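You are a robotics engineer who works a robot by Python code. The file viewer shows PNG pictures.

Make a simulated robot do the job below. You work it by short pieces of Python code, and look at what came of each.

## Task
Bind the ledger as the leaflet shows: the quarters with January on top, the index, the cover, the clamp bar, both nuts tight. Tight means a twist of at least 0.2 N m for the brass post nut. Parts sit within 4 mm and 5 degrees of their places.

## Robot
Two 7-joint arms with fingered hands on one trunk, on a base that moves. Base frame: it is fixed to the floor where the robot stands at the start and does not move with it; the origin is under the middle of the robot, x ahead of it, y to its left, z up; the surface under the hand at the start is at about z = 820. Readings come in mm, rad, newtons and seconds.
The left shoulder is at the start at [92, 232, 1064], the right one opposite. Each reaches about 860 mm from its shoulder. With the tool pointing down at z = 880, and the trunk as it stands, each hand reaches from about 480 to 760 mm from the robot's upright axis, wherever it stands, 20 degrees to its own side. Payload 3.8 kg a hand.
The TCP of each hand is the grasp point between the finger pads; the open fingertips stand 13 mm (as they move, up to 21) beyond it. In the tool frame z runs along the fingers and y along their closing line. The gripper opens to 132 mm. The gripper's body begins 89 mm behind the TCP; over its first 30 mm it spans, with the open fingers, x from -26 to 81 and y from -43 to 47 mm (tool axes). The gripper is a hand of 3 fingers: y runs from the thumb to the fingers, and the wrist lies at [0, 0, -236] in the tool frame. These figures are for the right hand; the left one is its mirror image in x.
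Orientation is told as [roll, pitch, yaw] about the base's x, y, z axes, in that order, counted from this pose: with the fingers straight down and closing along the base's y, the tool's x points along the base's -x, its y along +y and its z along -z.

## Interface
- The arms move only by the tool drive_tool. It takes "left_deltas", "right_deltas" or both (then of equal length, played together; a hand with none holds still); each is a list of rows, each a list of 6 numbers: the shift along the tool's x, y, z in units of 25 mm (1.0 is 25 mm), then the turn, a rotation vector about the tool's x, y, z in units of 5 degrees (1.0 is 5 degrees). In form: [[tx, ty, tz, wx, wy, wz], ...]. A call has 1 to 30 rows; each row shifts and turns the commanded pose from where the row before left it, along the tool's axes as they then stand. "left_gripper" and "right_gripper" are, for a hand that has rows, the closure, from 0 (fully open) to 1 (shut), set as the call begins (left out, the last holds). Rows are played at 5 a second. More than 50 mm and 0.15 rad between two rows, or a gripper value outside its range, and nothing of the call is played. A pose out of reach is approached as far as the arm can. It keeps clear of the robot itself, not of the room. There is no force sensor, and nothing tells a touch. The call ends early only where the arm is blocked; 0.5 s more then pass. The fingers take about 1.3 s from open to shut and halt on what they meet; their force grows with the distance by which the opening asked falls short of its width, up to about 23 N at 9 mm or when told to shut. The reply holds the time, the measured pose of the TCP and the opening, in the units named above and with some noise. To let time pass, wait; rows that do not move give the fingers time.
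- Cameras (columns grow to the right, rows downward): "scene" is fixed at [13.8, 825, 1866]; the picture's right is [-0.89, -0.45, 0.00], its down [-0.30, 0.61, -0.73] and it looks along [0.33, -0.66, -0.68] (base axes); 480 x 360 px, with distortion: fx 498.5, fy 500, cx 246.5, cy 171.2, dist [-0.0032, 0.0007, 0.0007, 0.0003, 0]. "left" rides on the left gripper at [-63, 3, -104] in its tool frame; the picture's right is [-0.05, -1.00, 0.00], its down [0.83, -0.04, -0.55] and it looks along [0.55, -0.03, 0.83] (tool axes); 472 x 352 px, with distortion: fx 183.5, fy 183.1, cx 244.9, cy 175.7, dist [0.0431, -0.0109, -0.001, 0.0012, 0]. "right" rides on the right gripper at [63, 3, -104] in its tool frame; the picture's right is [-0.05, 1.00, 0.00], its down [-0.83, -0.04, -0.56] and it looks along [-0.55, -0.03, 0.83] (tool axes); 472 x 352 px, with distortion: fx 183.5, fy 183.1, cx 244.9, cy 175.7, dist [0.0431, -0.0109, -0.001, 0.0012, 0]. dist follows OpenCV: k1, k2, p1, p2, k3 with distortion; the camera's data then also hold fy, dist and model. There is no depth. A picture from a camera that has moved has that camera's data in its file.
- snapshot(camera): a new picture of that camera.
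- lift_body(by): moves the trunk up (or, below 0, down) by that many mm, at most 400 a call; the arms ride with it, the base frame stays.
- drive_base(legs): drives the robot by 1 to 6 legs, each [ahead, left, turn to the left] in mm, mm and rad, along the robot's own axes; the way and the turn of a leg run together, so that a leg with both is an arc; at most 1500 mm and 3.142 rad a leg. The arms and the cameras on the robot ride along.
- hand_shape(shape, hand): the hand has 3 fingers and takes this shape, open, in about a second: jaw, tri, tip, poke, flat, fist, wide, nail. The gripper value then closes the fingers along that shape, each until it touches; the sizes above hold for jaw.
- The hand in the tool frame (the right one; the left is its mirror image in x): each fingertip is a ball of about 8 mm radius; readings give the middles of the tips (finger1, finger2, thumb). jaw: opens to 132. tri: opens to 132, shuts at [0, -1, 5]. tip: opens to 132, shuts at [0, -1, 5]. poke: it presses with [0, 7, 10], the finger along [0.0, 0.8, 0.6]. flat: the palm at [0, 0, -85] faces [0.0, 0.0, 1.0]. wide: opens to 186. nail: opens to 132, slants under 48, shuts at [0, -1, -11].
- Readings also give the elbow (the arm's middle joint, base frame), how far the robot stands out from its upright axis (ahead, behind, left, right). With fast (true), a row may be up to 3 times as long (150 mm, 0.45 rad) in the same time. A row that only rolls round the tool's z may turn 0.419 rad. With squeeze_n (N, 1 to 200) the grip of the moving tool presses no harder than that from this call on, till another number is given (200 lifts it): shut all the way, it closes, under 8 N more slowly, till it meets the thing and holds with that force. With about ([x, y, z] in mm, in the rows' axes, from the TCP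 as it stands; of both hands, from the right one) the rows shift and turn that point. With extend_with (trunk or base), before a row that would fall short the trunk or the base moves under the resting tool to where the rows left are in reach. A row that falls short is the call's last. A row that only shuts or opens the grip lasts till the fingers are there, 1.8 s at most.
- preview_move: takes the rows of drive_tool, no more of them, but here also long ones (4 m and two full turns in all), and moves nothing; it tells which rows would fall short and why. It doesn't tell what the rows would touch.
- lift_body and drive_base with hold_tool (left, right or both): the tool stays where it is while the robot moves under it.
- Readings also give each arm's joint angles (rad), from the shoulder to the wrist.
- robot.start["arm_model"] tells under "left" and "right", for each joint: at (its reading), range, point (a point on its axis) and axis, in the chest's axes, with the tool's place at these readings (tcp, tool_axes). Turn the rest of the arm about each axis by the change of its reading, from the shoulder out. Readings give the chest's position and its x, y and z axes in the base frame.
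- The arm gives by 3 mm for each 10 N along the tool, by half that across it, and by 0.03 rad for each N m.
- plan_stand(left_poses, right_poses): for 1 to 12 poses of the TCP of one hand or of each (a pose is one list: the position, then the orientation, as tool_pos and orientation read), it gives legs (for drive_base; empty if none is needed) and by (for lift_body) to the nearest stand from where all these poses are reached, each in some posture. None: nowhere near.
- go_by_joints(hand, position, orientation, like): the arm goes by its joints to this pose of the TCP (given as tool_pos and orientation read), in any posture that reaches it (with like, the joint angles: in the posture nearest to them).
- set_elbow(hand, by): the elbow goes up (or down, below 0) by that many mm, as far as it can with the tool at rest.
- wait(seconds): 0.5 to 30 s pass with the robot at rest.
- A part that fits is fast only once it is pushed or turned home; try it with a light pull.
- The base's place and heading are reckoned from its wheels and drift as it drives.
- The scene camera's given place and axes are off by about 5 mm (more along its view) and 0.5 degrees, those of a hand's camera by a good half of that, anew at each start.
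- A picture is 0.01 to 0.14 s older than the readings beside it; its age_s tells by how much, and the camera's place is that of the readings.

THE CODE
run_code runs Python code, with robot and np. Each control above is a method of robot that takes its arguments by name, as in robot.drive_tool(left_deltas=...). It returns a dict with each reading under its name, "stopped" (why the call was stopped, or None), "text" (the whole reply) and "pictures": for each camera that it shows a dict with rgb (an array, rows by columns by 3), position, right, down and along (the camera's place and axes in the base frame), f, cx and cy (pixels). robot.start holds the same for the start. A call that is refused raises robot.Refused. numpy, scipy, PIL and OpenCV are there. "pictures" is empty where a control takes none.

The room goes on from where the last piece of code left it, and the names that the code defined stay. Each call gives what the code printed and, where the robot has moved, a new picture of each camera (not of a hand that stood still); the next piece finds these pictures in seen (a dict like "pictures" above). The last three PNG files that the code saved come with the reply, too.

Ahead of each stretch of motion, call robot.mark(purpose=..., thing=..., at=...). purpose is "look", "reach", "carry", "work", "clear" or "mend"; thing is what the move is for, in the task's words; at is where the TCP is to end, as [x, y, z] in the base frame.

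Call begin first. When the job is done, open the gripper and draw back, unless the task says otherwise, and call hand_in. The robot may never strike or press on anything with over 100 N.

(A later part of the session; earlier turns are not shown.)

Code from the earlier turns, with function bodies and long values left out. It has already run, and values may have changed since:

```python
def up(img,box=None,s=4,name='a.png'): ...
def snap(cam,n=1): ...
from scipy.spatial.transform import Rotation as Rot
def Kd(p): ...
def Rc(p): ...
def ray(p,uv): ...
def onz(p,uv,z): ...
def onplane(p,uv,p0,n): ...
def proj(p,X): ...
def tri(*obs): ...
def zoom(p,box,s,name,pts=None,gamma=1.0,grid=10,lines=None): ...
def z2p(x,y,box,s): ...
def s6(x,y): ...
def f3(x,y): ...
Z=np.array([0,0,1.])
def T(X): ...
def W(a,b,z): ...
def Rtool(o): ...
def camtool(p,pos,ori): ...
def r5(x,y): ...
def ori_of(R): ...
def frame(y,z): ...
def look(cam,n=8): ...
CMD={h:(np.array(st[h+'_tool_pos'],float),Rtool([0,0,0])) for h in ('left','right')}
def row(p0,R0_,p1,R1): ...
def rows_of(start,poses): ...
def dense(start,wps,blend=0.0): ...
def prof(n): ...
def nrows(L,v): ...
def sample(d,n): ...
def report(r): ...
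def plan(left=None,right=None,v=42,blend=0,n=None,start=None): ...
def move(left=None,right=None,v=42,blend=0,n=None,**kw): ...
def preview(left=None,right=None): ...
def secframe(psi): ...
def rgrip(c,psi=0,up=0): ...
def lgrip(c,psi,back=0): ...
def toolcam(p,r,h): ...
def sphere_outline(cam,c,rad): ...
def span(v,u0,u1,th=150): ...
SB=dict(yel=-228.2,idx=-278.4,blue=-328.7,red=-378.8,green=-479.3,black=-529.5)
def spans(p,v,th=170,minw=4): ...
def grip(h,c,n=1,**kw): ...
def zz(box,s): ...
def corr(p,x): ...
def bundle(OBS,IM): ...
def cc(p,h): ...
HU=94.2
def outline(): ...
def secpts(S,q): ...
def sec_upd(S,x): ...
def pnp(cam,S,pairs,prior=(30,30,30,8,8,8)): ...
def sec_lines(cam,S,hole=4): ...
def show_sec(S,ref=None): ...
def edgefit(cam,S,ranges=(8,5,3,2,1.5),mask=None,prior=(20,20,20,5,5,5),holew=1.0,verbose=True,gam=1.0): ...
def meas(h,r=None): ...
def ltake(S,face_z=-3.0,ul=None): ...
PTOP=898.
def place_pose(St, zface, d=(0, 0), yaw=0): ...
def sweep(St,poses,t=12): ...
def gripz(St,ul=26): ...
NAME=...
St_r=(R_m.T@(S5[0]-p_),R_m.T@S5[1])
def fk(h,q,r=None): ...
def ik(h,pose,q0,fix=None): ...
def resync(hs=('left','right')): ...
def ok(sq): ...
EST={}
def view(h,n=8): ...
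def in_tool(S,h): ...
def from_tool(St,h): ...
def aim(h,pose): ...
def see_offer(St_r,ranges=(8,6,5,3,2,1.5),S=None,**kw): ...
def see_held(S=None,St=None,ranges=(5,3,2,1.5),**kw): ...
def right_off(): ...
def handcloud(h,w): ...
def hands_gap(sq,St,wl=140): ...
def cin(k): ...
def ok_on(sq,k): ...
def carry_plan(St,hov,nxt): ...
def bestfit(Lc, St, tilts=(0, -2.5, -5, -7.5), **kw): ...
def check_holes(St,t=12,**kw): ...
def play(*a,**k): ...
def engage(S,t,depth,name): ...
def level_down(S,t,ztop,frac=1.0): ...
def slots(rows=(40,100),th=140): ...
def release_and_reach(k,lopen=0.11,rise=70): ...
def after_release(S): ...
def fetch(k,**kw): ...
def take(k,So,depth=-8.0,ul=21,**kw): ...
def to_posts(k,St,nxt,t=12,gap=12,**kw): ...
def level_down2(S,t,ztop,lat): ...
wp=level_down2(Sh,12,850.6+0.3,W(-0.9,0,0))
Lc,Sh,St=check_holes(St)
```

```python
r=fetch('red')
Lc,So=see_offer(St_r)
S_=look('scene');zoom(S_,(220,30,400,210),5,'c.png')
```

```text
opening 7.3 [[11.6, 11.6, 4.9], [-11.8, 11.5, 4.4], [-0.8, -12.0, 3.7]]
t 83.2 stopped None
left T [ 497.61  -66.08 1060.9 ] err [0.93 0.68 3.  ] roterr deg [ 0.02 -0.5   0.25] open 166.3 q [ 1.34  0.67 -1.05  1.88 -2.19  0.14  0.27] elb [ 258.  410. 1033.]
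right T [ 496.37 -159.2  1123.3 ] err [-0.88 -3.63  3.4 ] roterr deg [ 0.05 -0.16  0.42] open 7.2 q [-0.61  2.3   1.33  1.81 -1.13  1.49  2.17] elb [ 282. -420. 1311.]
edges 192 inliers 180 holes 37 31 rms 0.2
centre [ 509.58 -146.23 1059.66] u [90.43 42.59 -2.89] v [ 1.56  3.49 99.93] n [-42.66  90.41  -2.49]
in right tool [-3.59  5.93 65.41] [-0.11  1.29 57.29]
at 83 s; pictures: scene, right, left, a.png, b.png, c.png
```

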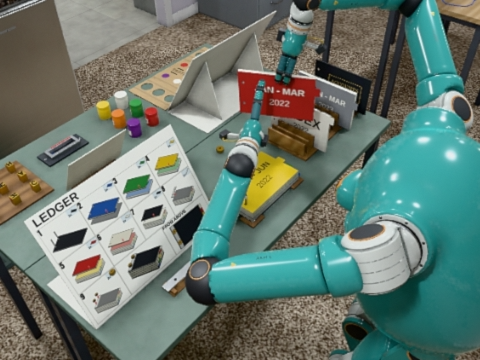

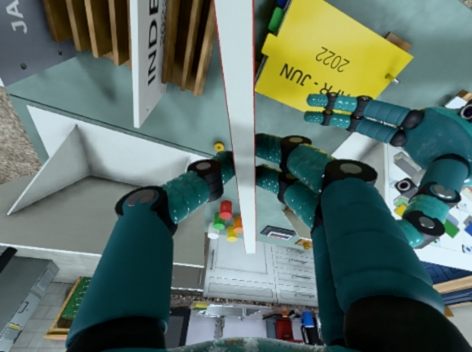

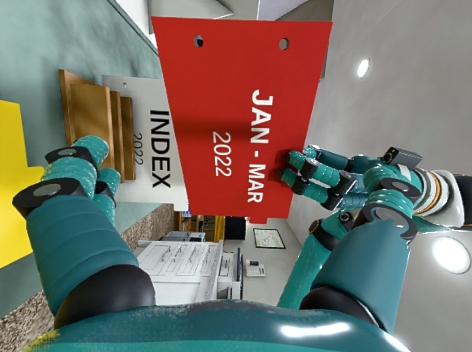

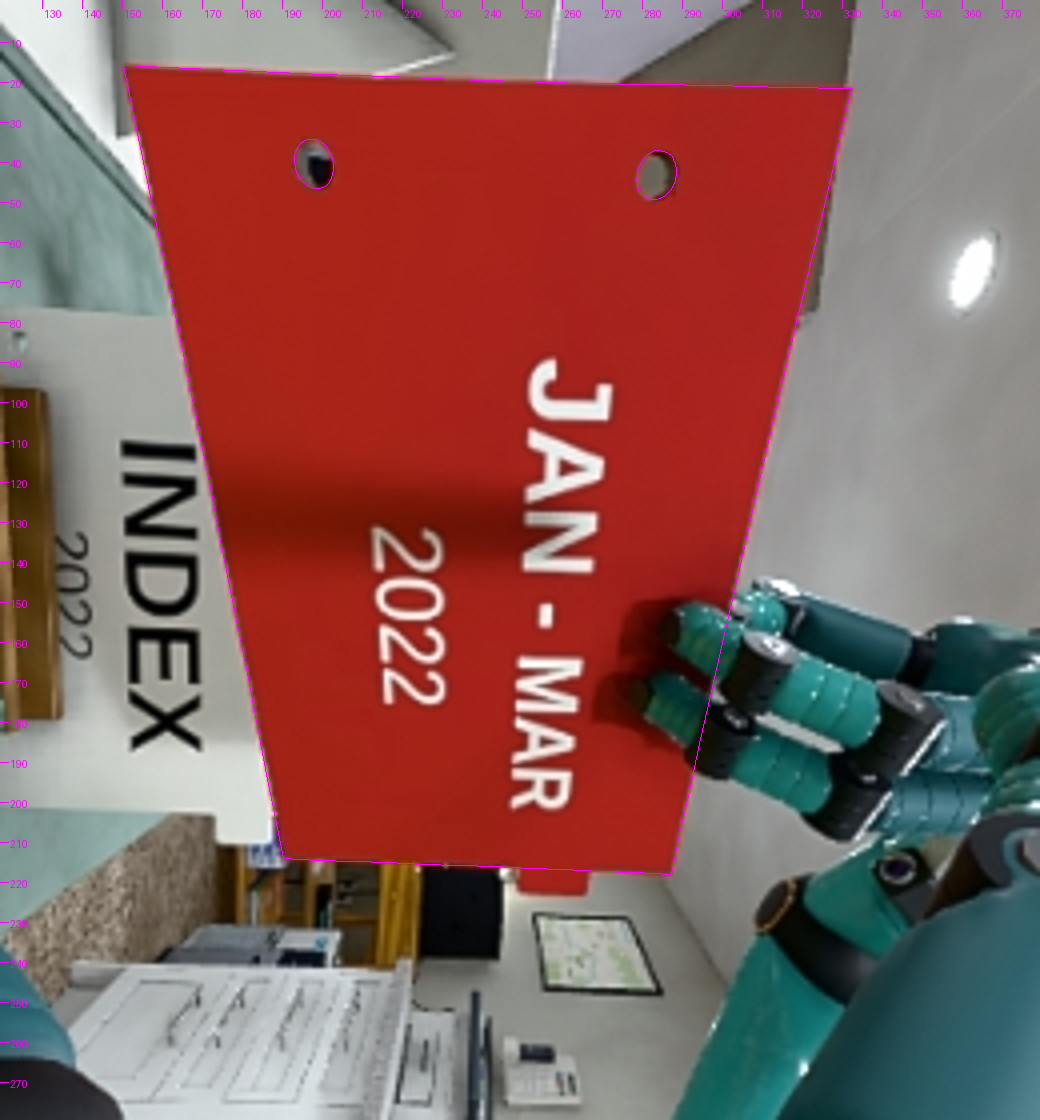

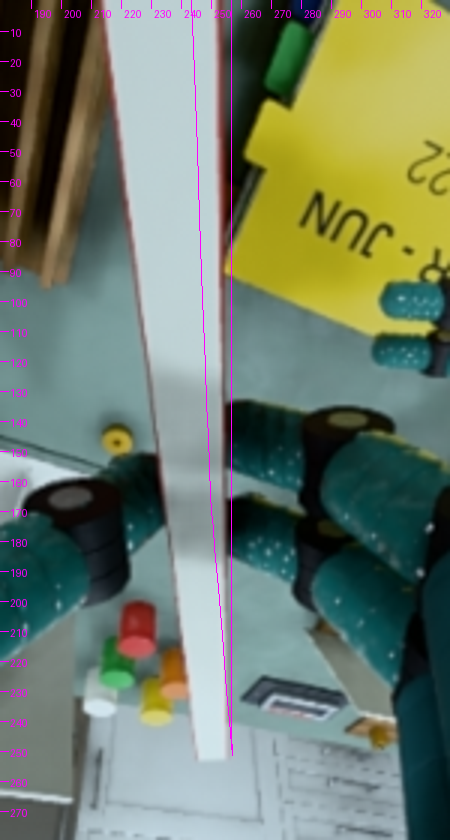

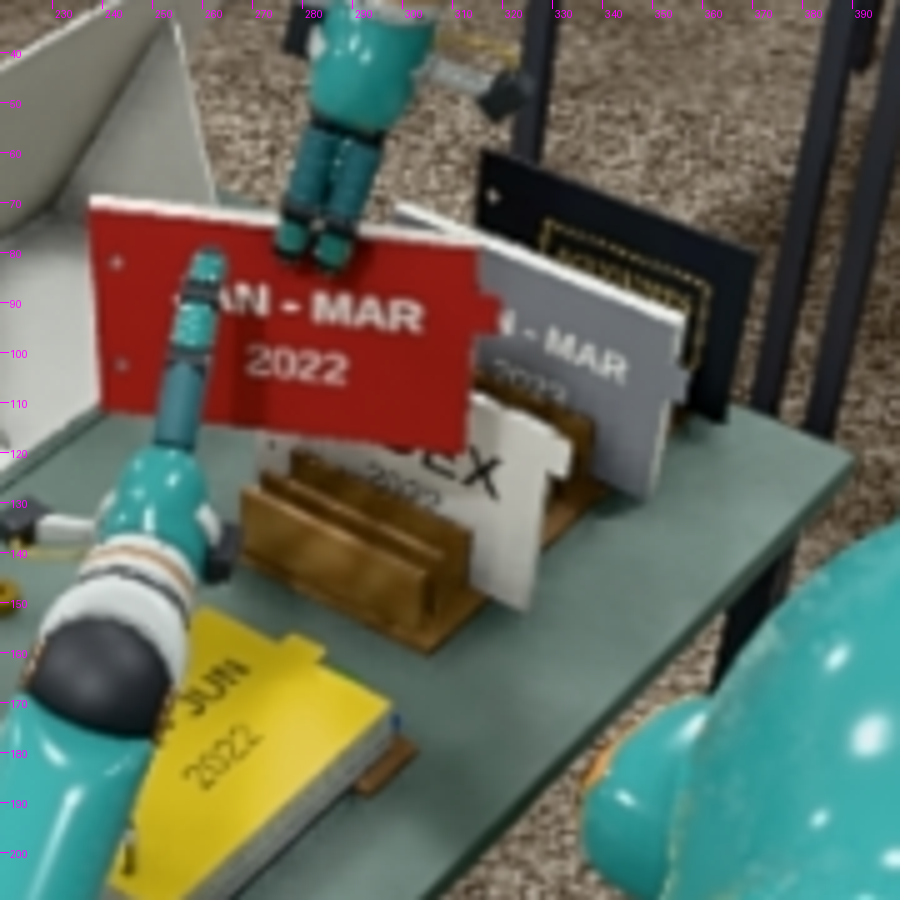

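```python
Lc,S_,St=take('red',So,depth=-8.5,ul=20.5)
def sagged(St,deg):
    piv=secpts(St,(HU-15,0,0));Q=Rot.from_rotvec(np.array([0,-1.,0])*np.radians(deg)).as_matrix();return (piv+Q@(St[0]-piv),Q@St[1])
Sp=sagged(St,3.7);print(Sp[0],Sp[1][2,:2]*57.3)
assert Sp[1][2,0]<St[1][2,0]
Lc,Sh,St=to_posts('red',Sp,'idx',gap=10)
Rq=slots();zoom(Rq,(120,30,370,260),3,'c.png',gamma=0.7)
```

```text
edges 159 inliers 144 holes 40 33 rms 0.2
centre [ 509.47 -146.27 1061.  ] u [90.38 42.7  -2.72] v [ 1.49  3.19 99.94] n [-42.76  90.37  -2.25]
in tool [21.86 -2.29 -9.21] tilt [-0.05 -0.07] yaw 0.09 tips [[-11.8, 90.3, -5.4], [12.9, 91.4, -4.9], [0.0, -92.0, -7.8]] 166.3
face z at grip [ -0.11 -72.26  -9.31] [12.11 67.73 -9.14] [-11.89  67.76  -9.16]
edges 155 inliers 142 holes 38 34 rms 0.2
centre [ 509.74 -146.94 1060.96] u [90.58 42.29 -2.61] v [ 0.99  4.06 99.91] n [-42.36  90.53  -3.26]
in tool [21.97 -2.44 -8.13] tilt [ 0.26 -0.64] yaw 0.16 tips [[-12.2, 76.0, 4.6], [12.2, 75.8, 3.6], [-0.1, -81.1, 1.0]] 139.3
face z at grip [ -0.2  -72.37  -8.81] [12.2  67.58 -7.31] [-11.8   67.65  -7.2 ]
t 88.1 stopped None
left T [ 534.4  -144.75 1057.3 ] err [2.49 1.23 1.21] roterr deg [ 0.34 -0.78  0.22] open 129.2 q [ 1.4   0.4  -1.05  1.61 -2.2   0.14  0.22] elb [ 288.  329. 1016.]
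right T [ 490.19 -161.34 1159.2 ] err [ 0.05 -2.52  2.12] roterr deg [0.03 0.02 0.38] open 22.5 q [-0.55  2.31  1.35  1.75 -1.08  1.58  2.15] elb [ 274. -418. 1319.]
edges 163 inliers 152 holes 40 37 rms 0.18
centre [ 510.15 -147.34 1058.94] u [91.52 40.2  -2.64] v [ 1.67  2.77 99.95] n [-40.26  91.52  -1.87]
in tool [21.99 -1.19 -7.55] tilt [1.48 0.29] yaw 0.16 tips [[-11.8, 74.4, 4.2], [12.0, 75.3, 4.1], [0.3, -79.2, 2.4]] 129.2
face z at grip [ -0.18 -71.13  -6.62] [12.19 68.84 -7.65] [-11.8   68.91  -7.03]
[21.96 -1.19 -2.44] [-2.22  0.28]
(np.float64(25.9), np.float64(7.3))
[ 10.  15.  17.  20.  24.  29.  30.  33.  38.  45.  51.  62.  74.  86. 100. 113. 120. 122.]
t 92.3 stopped None
left T [463.75   6.5  917.5 ] err [ 0.6  -0.33  2.1 ] roterr deg [ 0.06 -0.49  0.16] open 129.3 q [ 1.67  0.29 -1.    1.41 -1.82  1.76  1.16] elb [ 324.  275. 1093.]
right T [ 488.71 -275.35  990.7 ] err [-1.32  0.64  2.58] roterr deg [0.07 0.25 0.48] open 22.5 q [-0.7   2.02  1.06  2.04 -1.41  1.28  2.5 ] elb [ 235. -490. 1261.]
edges 165 inliers 147 holes 40 36 rms 0.17
centre [465.47 -14.82 923.44] u [ -0.05 100.     0.37] v [100.     0.05  -0.52] n [  0.52  -0.37 100.  ]
in tool [21.97 -1.98 -4.8 ] tilt [-2.69  0.36] yaw 0.19 [[-12.3, 74.2, 3.7], [11.2, 73.8, 3.8], [0.3, -79.2, 2.4]]
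face z at grip [ -0.23 -71.91  -5.4 ] [12.27 68.05 -5.71] [-11.7   68.13  -6.84]
hole bottom - post [ -1.04  -1.69 911.97]
hole bottom - post [ -1.04  -1.66 911.6 ]
[(-377.7, 4.1), (-371.5, 3.0), (-277.9, 6.2), (-169.3, 6.6)]
[(-377.5, 6.1), (-277.8, 6.5)]
at 92 s; pictures: scene, right, left, a.png, b.png, c.png
```

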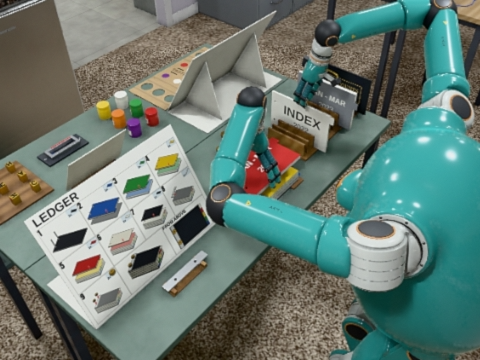

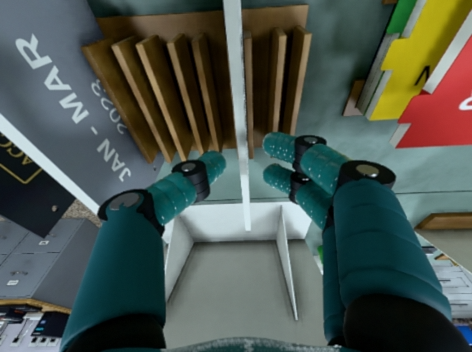

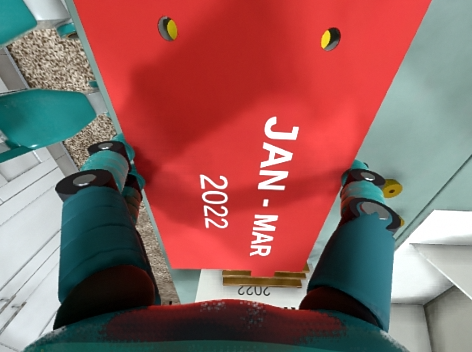

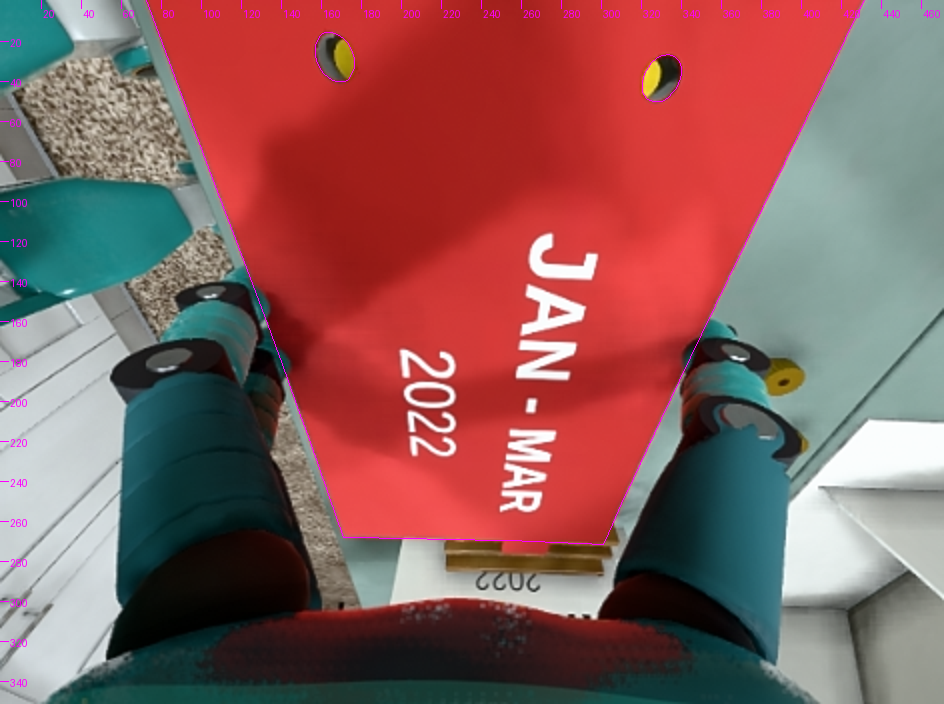

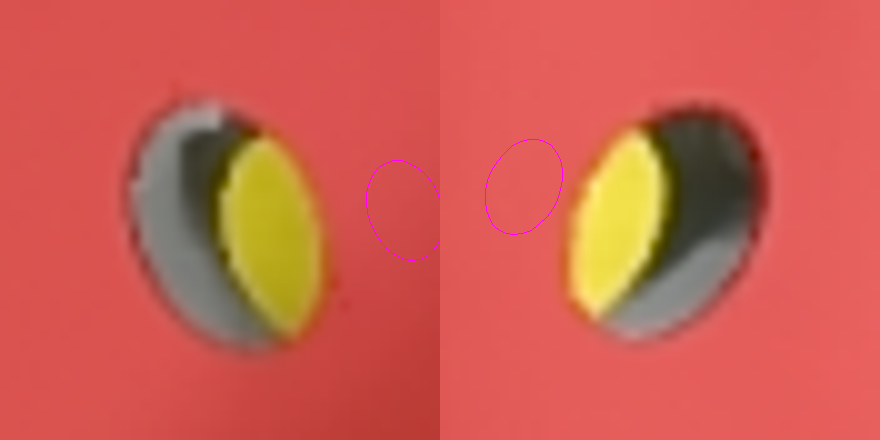

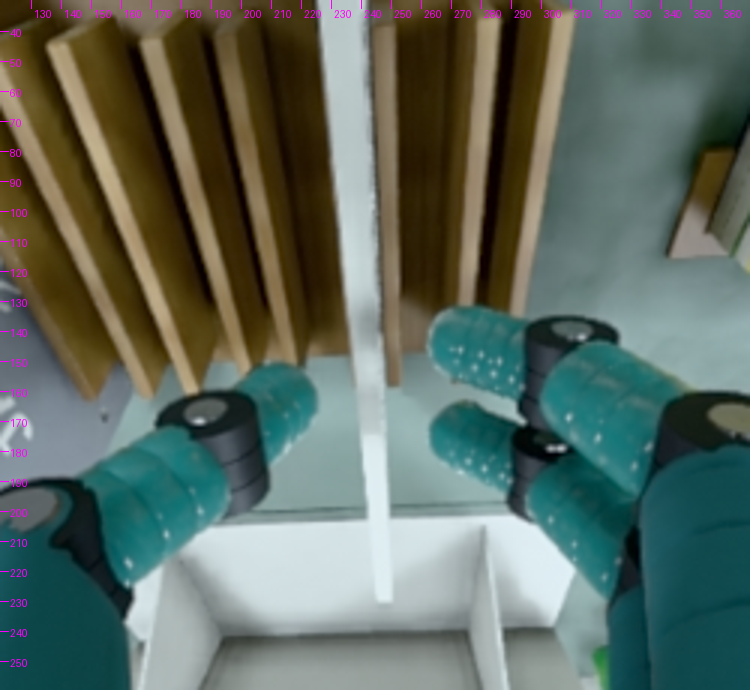

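```python
r=engage(Sh,12,13,NAME['red'])
Lc,Sh,St=check_holes(St)
```

```text
lat [ 1.03  1.68 -0.  ] gap 13.8 yaw 0.03
t 94.2 stopped None
left T [463.73   8.85 892.6 ] err [-0.42  0.35  3.98] roterr deg [ 0.06 -0.49  0.13] open 129.7 q [ 1.63  0.28 -1.03  1.4  -1.85  1.73  1.15] elb [ 321.  277. 1081.]
right T [ 488.71 -275.35  991.  ] err [-1.32  0.64  2.88] roterr deg [0.07 0.25 0.48] open 22.5 q [-0.7   2.02  1.06  2.04 -1.41  1.28  2.5 ] elb [ 235. -490. 1261.]
edges 164 inliers 156 holes 40 38 rms 0.15
centre [466.3  -13.2  896.88] u [ 0.08 99.92  3.89] v [100.    -0.07  -0.1 ] n [ 0.1  -3.89 99.92]
in tool [21.96 -2.2  -3.72] tilt [-4.63  0.13] yaw 0.23 [[-12.3, 74.2, 3.7], [11.8, 74.3, 4.9], [0.3, -79.2, 2.4]]
face z at grip [ -0.22 -72.11  -5.34] [12.33 67.84 -4.67] [-11.59  67.94  -6.61]
hole bottom - post [ -0.04   0.32 888.59]
hole bottom - post [ -0.04   0.27 888.52]
at 94 s; pictures: scene, left, a.png, b.png
```

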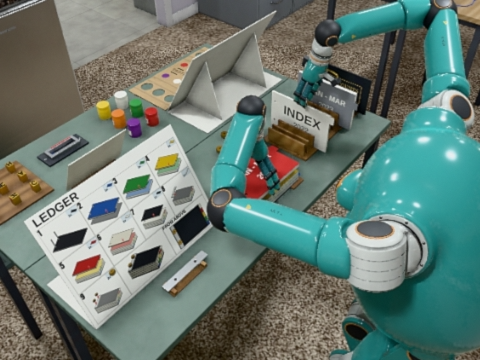

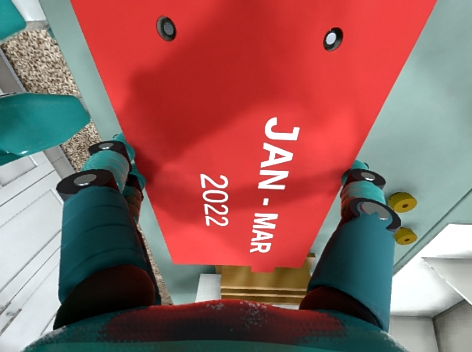

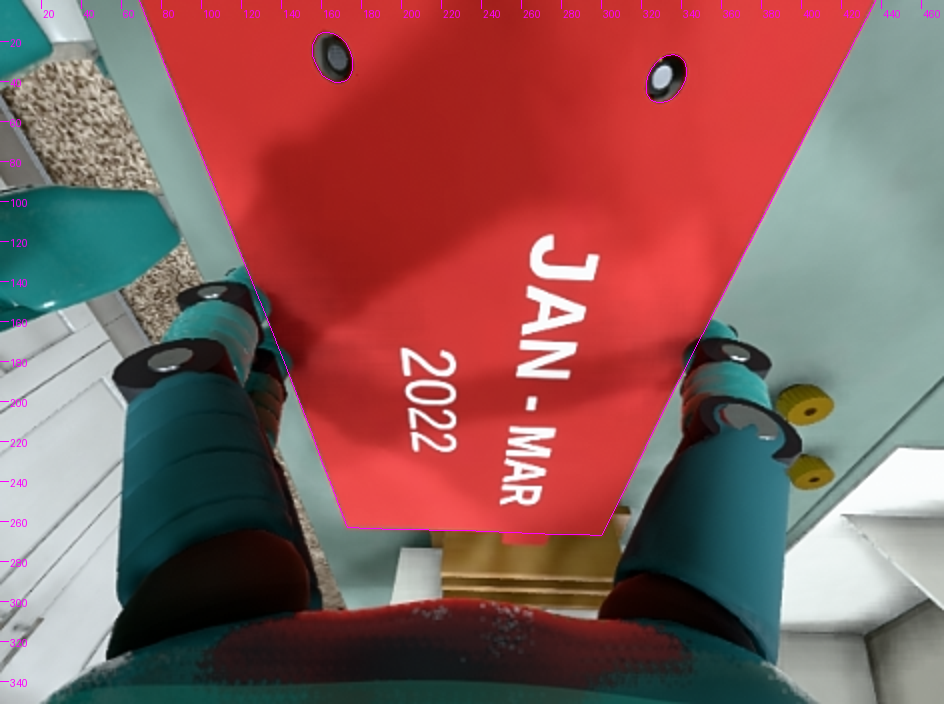

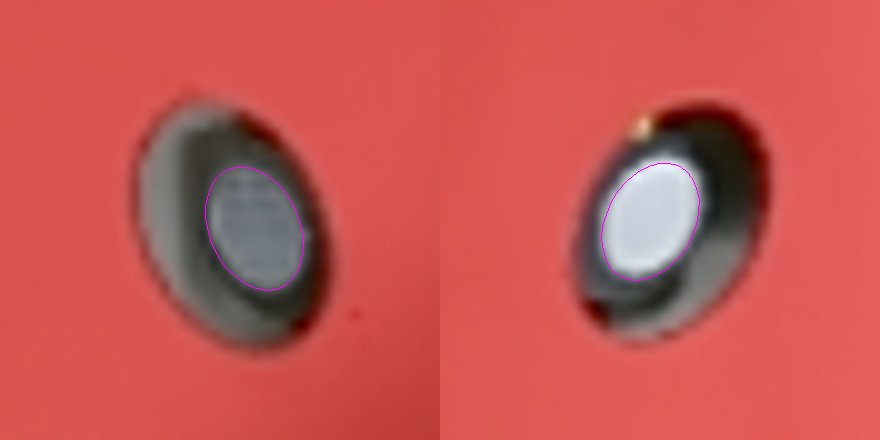

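```python
wp=level_down2(Sh,12,863.0+0.3,W(0,-0.2,0))
robot.mark(purpose='carry',thing=NAME['red']+', down the posts',at=wp[-1][0].tolist())
r=move(left=wp,v=14,blend=5)
Lc,Sh,St=check_holes(St)
```

```text
t 95.3 stopped None
left T [464.46  10.15 870.4 ] err [0.31 1.88 4.21] roterr deg [ 0.23 -0.42  0.09] open 129.7 q [ 1.58  0.29 -1.04  1.41 -1.87  1.67  1.13] elb [ 315.  283. 1066.]
right T [ 488.61 -275.37  991.  ] err [-1.42  0.61  2.88] roterr deg [0.07 0.25 0.48] open 22.5 q [-0.7   2.02  1.06  2.04 -1.41  1.28  2.5 ] elb [ 235. -490. 1261.]
edges 158 inliers 152 holes 35 32 rms 0.13
centre [466.68 -11.88 875.55] u [  0.08 100.    -0.14] v [100.    -0.08  -0.1 ] n [  0.1    0.14 100.  ]
in tool [22.   -2.17 -3.76] tilt [-4.43  0.15] yaw 0.22 [[-12.3, 74.2, 3.7], [11.8, 74.3, 4.9], [0.3, -79.2, 2.4]]
face z at grip [ -0.22 -72.08  -5.27] [12.32 67.87 -4.72] [-11.61  67.96  -6.57]
hole bottom - post [  0.35   1.23 863.45]
hole bottom - post [  0.35   1.17 863.38]
at 95 s; pictures: scene, left, a.png, b.png
```

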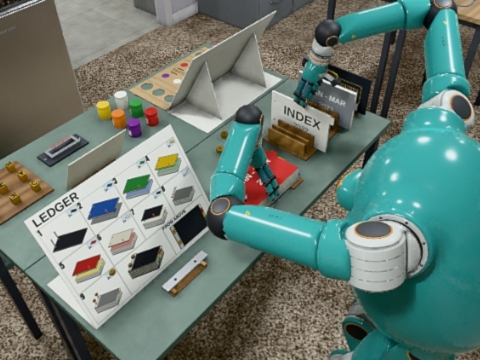

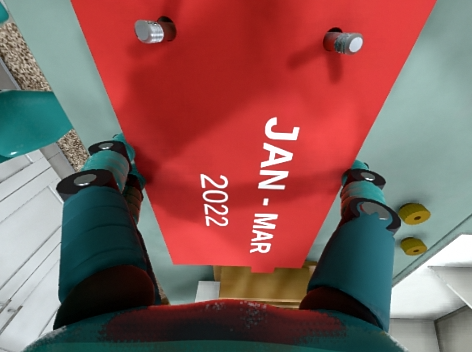

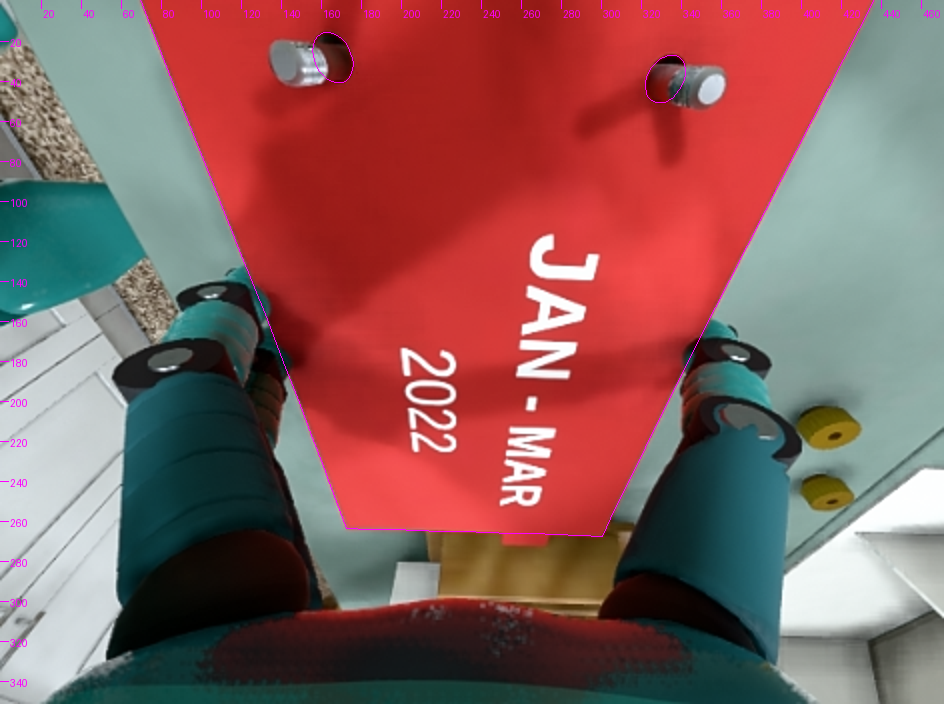

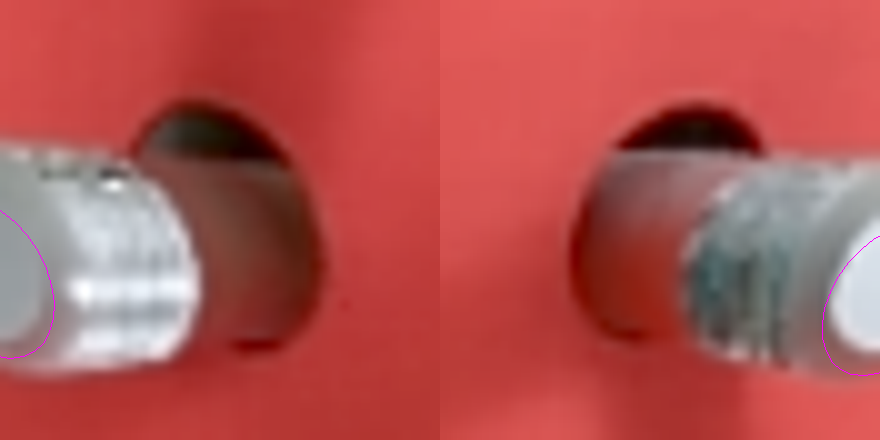

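```python
r=release_and_reach('idx',rise=55);Sb=after_release(Sh)
```

```text
t 98.6 stopped None
left T [465.5    8.74 923.8 ] err [1.35 0.47 2.61] roterr deg [ 0.17 -0.65  0.28] open 167.3 q [ 1.66  0.31 -0.99  1.43 -1.8   1.75  1.16] elb [ 320.  283. 1094.]
right T [ 488.22 -279.05  958.8 ] err [-2.49 -1.37  1.68] roterr deg [0.35 0.17 0.07] open 22.5 q [-0.74  2.02  0.99  2.07 -1.48  1.18  2.54] elb [ 237. -489. 1260.]
edges 185 inliers 173 holes 39 27 rms 0.16
centre [467.03 -12.73 874.68] u [ -0.2  100.    -0.09] v [100.     0.2    0.48] n [ -0.48   0.09 100.  ]
at 99 s; pictures: scene, right, left, a.png, b.png
```

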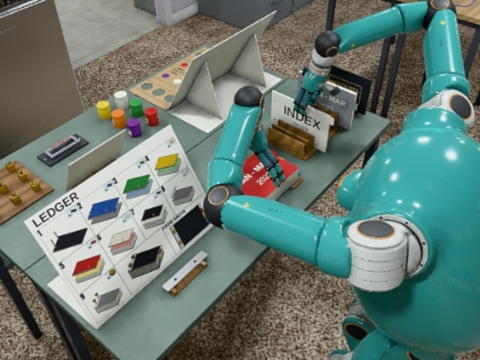

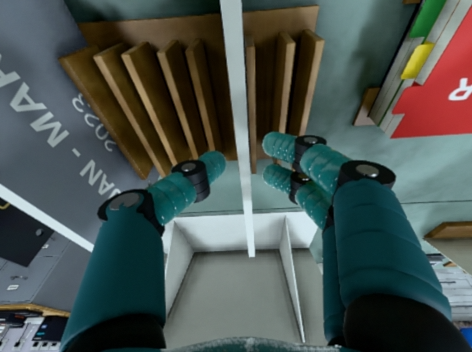

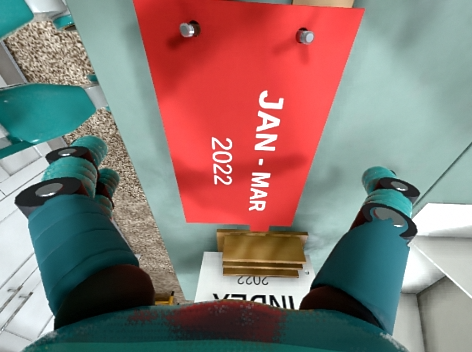

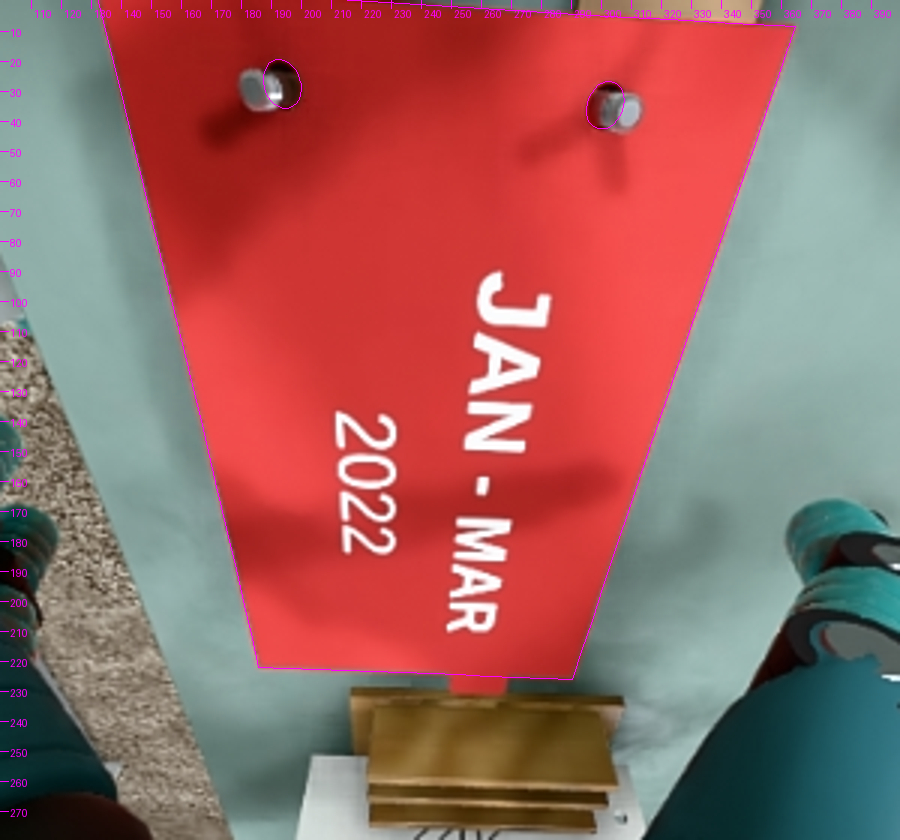

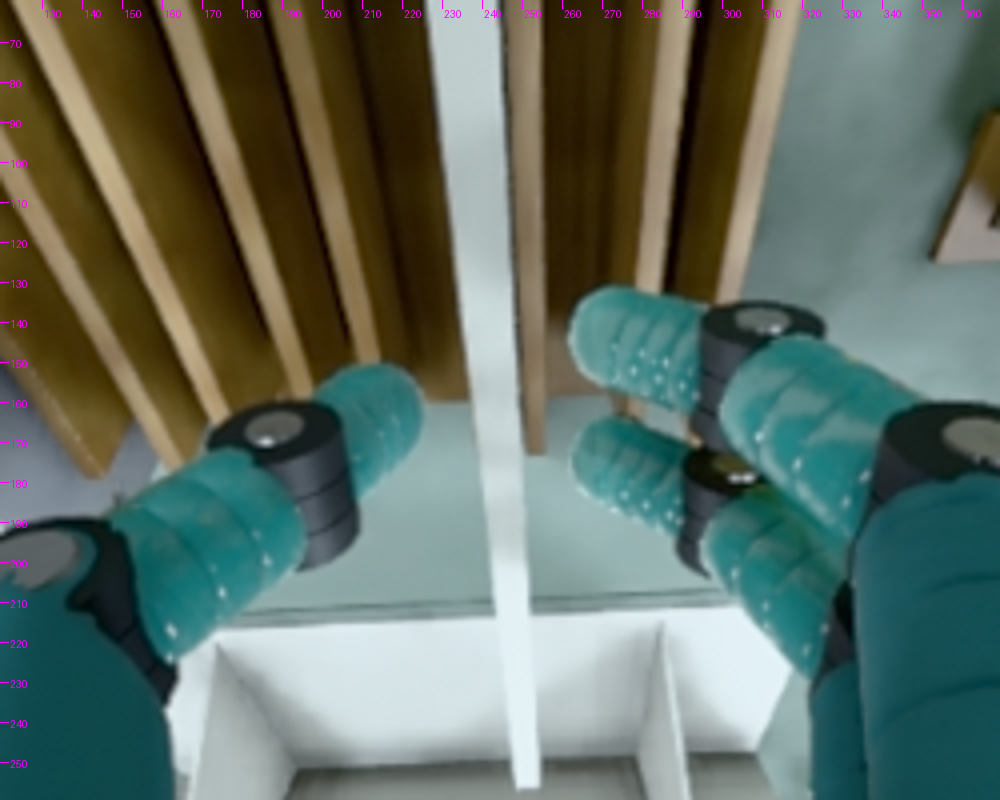

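```python
r=fetch('idx')
St_ri=(St_r[0]+np.array([-1,-3.0,1]),St_r[1])
Lc,So=see_offer(St_ri)
```

```text
opening 0.0 [[12.1, 9.2, 5.7], [-12.4, 8.9, 5.5], [0.6, -8.4, 4.0]]
t 104.2 stopped None
left T [ 495.2   -67.65 1063.  ] err [0.18 0.61 4.9 ] roterr deg [-0.15 -0.66  0.23] open 167.3 q [ 1.32  0.66 -1.04  1.87 -2.15  0.14  0.22] elb [ 256.  411. 1025.]
right T [ 497.41 -157.02 1124.5 ] err [-0.68 -1.14  2.78] roterr deg [0.09 0.04 0.28] open 1.1 q [-0.63  2.31  1.35  1.8  -1.13  1.49  2.17] elb [ 279. -418. 1314.]
edges 189 inliers 174 holes 38 30 rms 0.19
centre [ 512.1  -149.03 1064.42] u [90.97 41.41 -3.29] v [ 1.35  4.97 99.87] n [-41.52  90.89  -3.96]
in right tool [-4.01  0.62 62.3 ] [-0.67  1.99 57.26]
at 104 s; pictures: scene, right, left, a.png, b.png
```

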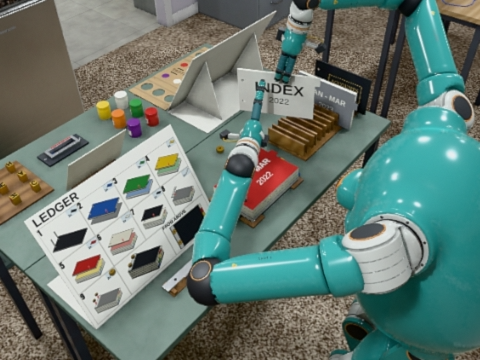

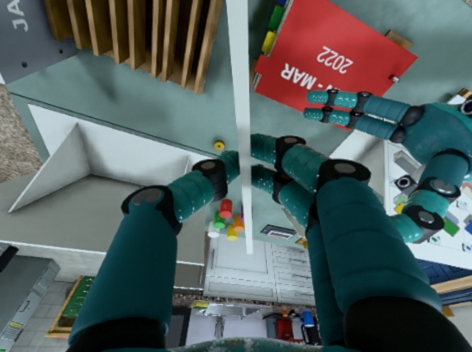

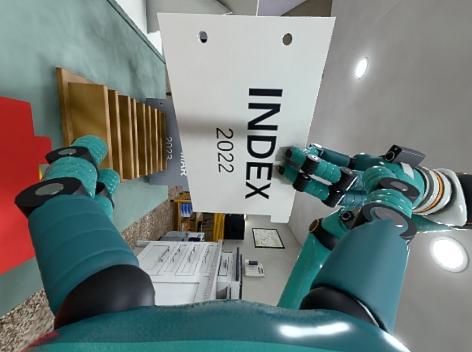

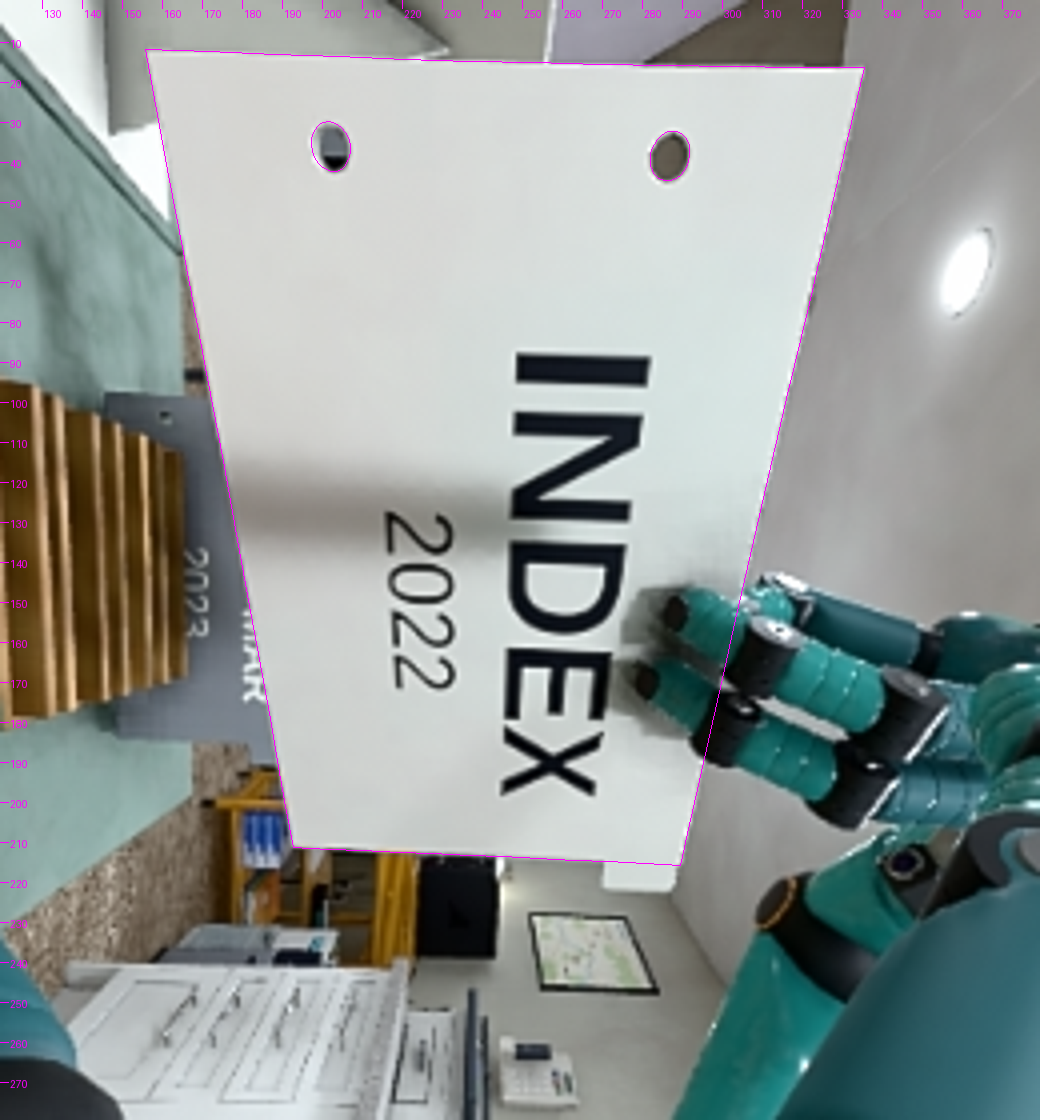

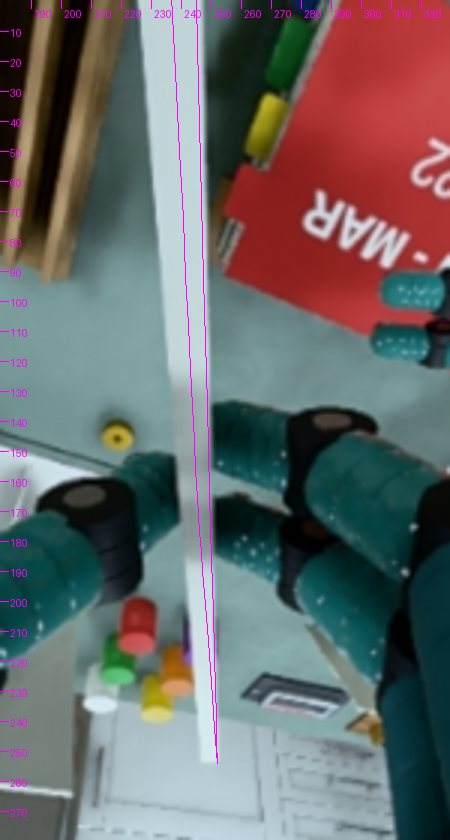

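```python
Lc,S_,St=take('idx',So,depth=-7.0,ul=21)
```

```text
edges 153 inliers 145 holes 39 38 rms 0.22
centre [ 511.4  -149.34 1064.23] u [90.88 41.58 -3.33] v [ 1.36  5.03 99.86] n [-41.7   90.8   -4.01]
in tool [20.68 -1.09 -6.65] tilt [ 0.04 -0.47] yaw -0.19 tips [[-12.0, 91.7, -5.3], [11.9, 91.1, -6.5], [0.3, -92.2, -7.3]] 167.3
face z at grip [  0.23 -71.16  -7.2 ] [11.77 68.88 -6.07] [-12.23  68.8   -6.05]
edges 150 inliers 141 holes 40 39 rms 0.21
centre [ 511.9  -149.8  1064.41] u [91.48 40.28 -3.05] v [ 1.08  5.11 99.86] n [-40.38  91.39  -4.24]
in tool [20.42 -1.31 -5.65] tilt [ 0.93 -0.43] yaw -0.29 tips [[-11.4, 74.7, 3.9], [12.4, 74.8, 3.4], [0.3, -78.4, 1.7]] 135.0
face z at grip [  0.35 -71.41  -5.84] [11.65 68.65 -4.99] [-12.34  68.53  -4.6 ]
t 109.0 stopped None
left T [ 533.09 -146.18 1062.2 ] err [-1.14  1.48  2.44] roterr deg [ 0.22 -0.23  0.35] open 131.4 q [ 1.42  0.41 -1.07  1.59 -2.12  0.1   0.17] elb [ 290.  328. 1026.]
right T [ 487.45 -161.45 1162.4 ] err [-3.41 -2.45  3.5 ] roterr deg [ 0.18 -0.04  0.35] open 22.9 q [-0.56  2.31  1.36  1.75 -1.08  1.58  2.15] elb [ 274. -417. 1324.]
edges 159 inliers 149 holes 40 40 rms 0.22
centre [ 512.09 -150.6  1064.11] u [91.98 39.12 -3.  ] v [ 1.34  4.51 99.89] n [-39.22  91.92  -3.62]
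in tool [20.45 -1.42 -4.97] tilt [ 1.65 -0.17] yaw -0.31 tips [[-11.4, 74.7, 3.9], [12.4, 74.8, 3.4], [-0.1, -79.2, 2.4]] 131.4
face z at grip [  0.38 -71.53  -4.59] [11.64 68.54 -4.52] [-12.35  68.41  -3.83]
at 109 s; pictures: scene, right, left, a.png
```

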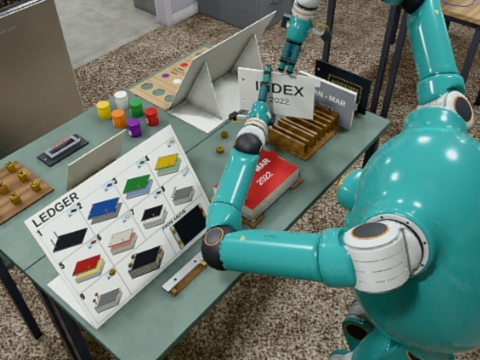

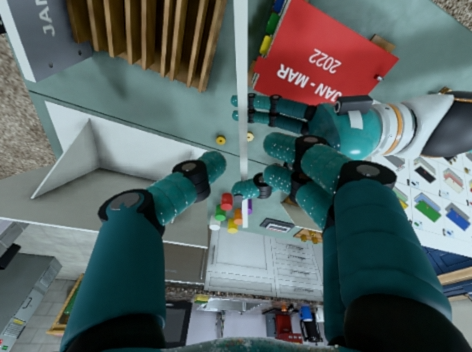

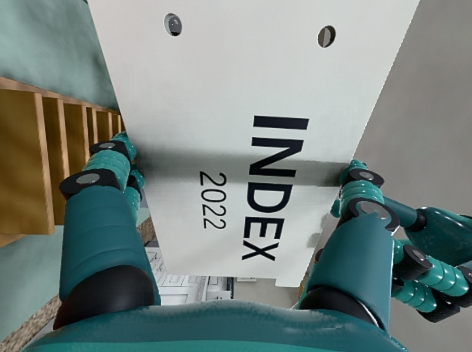

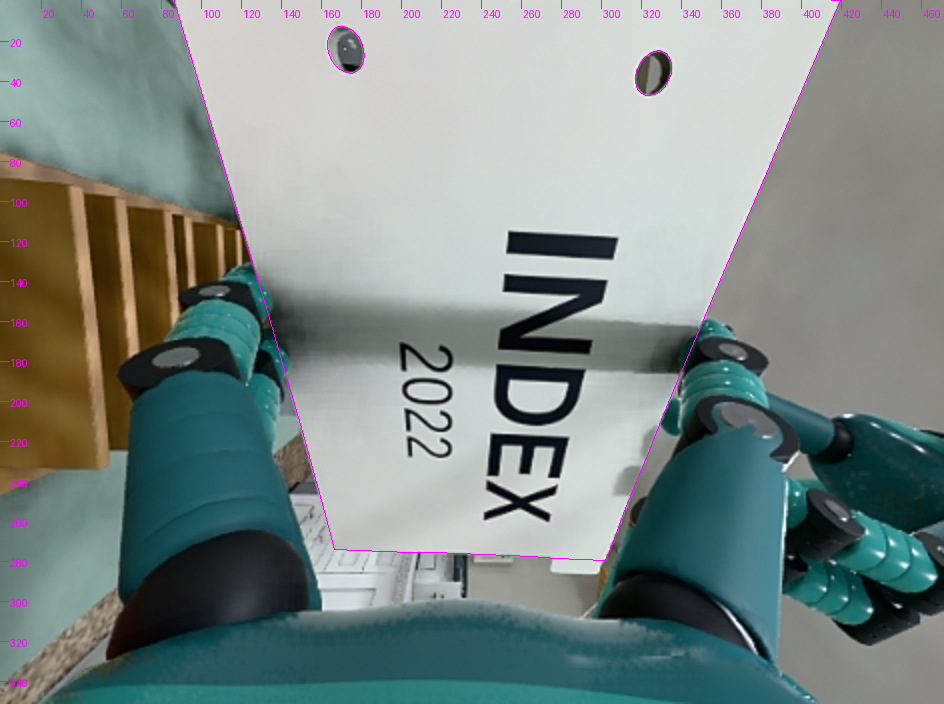

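```python
def to_posts(k,St,nxt,t=12,gap=12,d=(0,0),**kw):
    view('left',1);view('right',1)
    hov=aim('left',place_pose(St,PTOP+t+gap,d=d))
    sq=carry_plan(St,hov,nxt);print(sweep(St,sq['left'],t))
    if nxt: g=hands_gap(sq,St);print(g);assert g.min()>8 and ok_on(sq,nxt)
    else: assert ok(sq)
    robot.mark(purpose='carry',thing=NAME[k]+', onto the posts',at=hov[0].tolist())
    play(sq);return check_holes(St,t,**kw)
Lc,Sh,St=to_posts('idx',sagged(St,2.0),'black',t=6,gap=10)
Rq=view('right');zoom(Rq,(120,30,370,260),4,'c.png',gamma=0.6)
```

```text
(np.float64(31.2), np.float64(7.0))
[  9.  12.  16.  23.  33.  44.  59.  79. 102. 127. 154. 182. 212. 243. 275. 307. 338. 348. 350.]
t 113.3 stopped None
left T [466.73   7.38 911.5 ] err [0.35 1.04 2.17] roterr deg [ 0.4  -0.57  0.11] open 130.2 q [ 1.7   0.28 -1.06  1.37 -1.8   1.75  1.17] elb [ 325.  267. 1102.]
right T [ 493.51 -527.02  988.2 ] err [ 0.27 -0.47  2.34] roterr deg [ 0.01 -0.13  0.38] open 22.9 q [-0.7   1.65  1.02  1.58 -1.44  1.41  1.72] elb [ 145. -543. 1198.]
edges 162 inliers 160 holes 40 40 rms 0.16
centre [468.12 -13.08 914.16] u [ 0.55 99.97  2.2 ] v [100.    -0.56   0.4 ] n [-0.41 -2.2  99.97]
in tool [20.57 -1.56 -2.75] tilt [-1.41 -0.06] yaw -0.31 [[-12.7, 74.9, 5.4], [11.8, 73.7, 5.2], [-0.1, -79.2, 2.4]]
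face z at grip [  0.39 -71.67  -3.32] [11.62 68.39 -2.88] [-12.37  68.26  -3.47]
hole bottom - post [  2.26   0.32 910.09]
hole bottom - post [  2.26  -0.07 910.37]
at 113 s; pictures: scene, right, left, a.png, b.png, c.png
```

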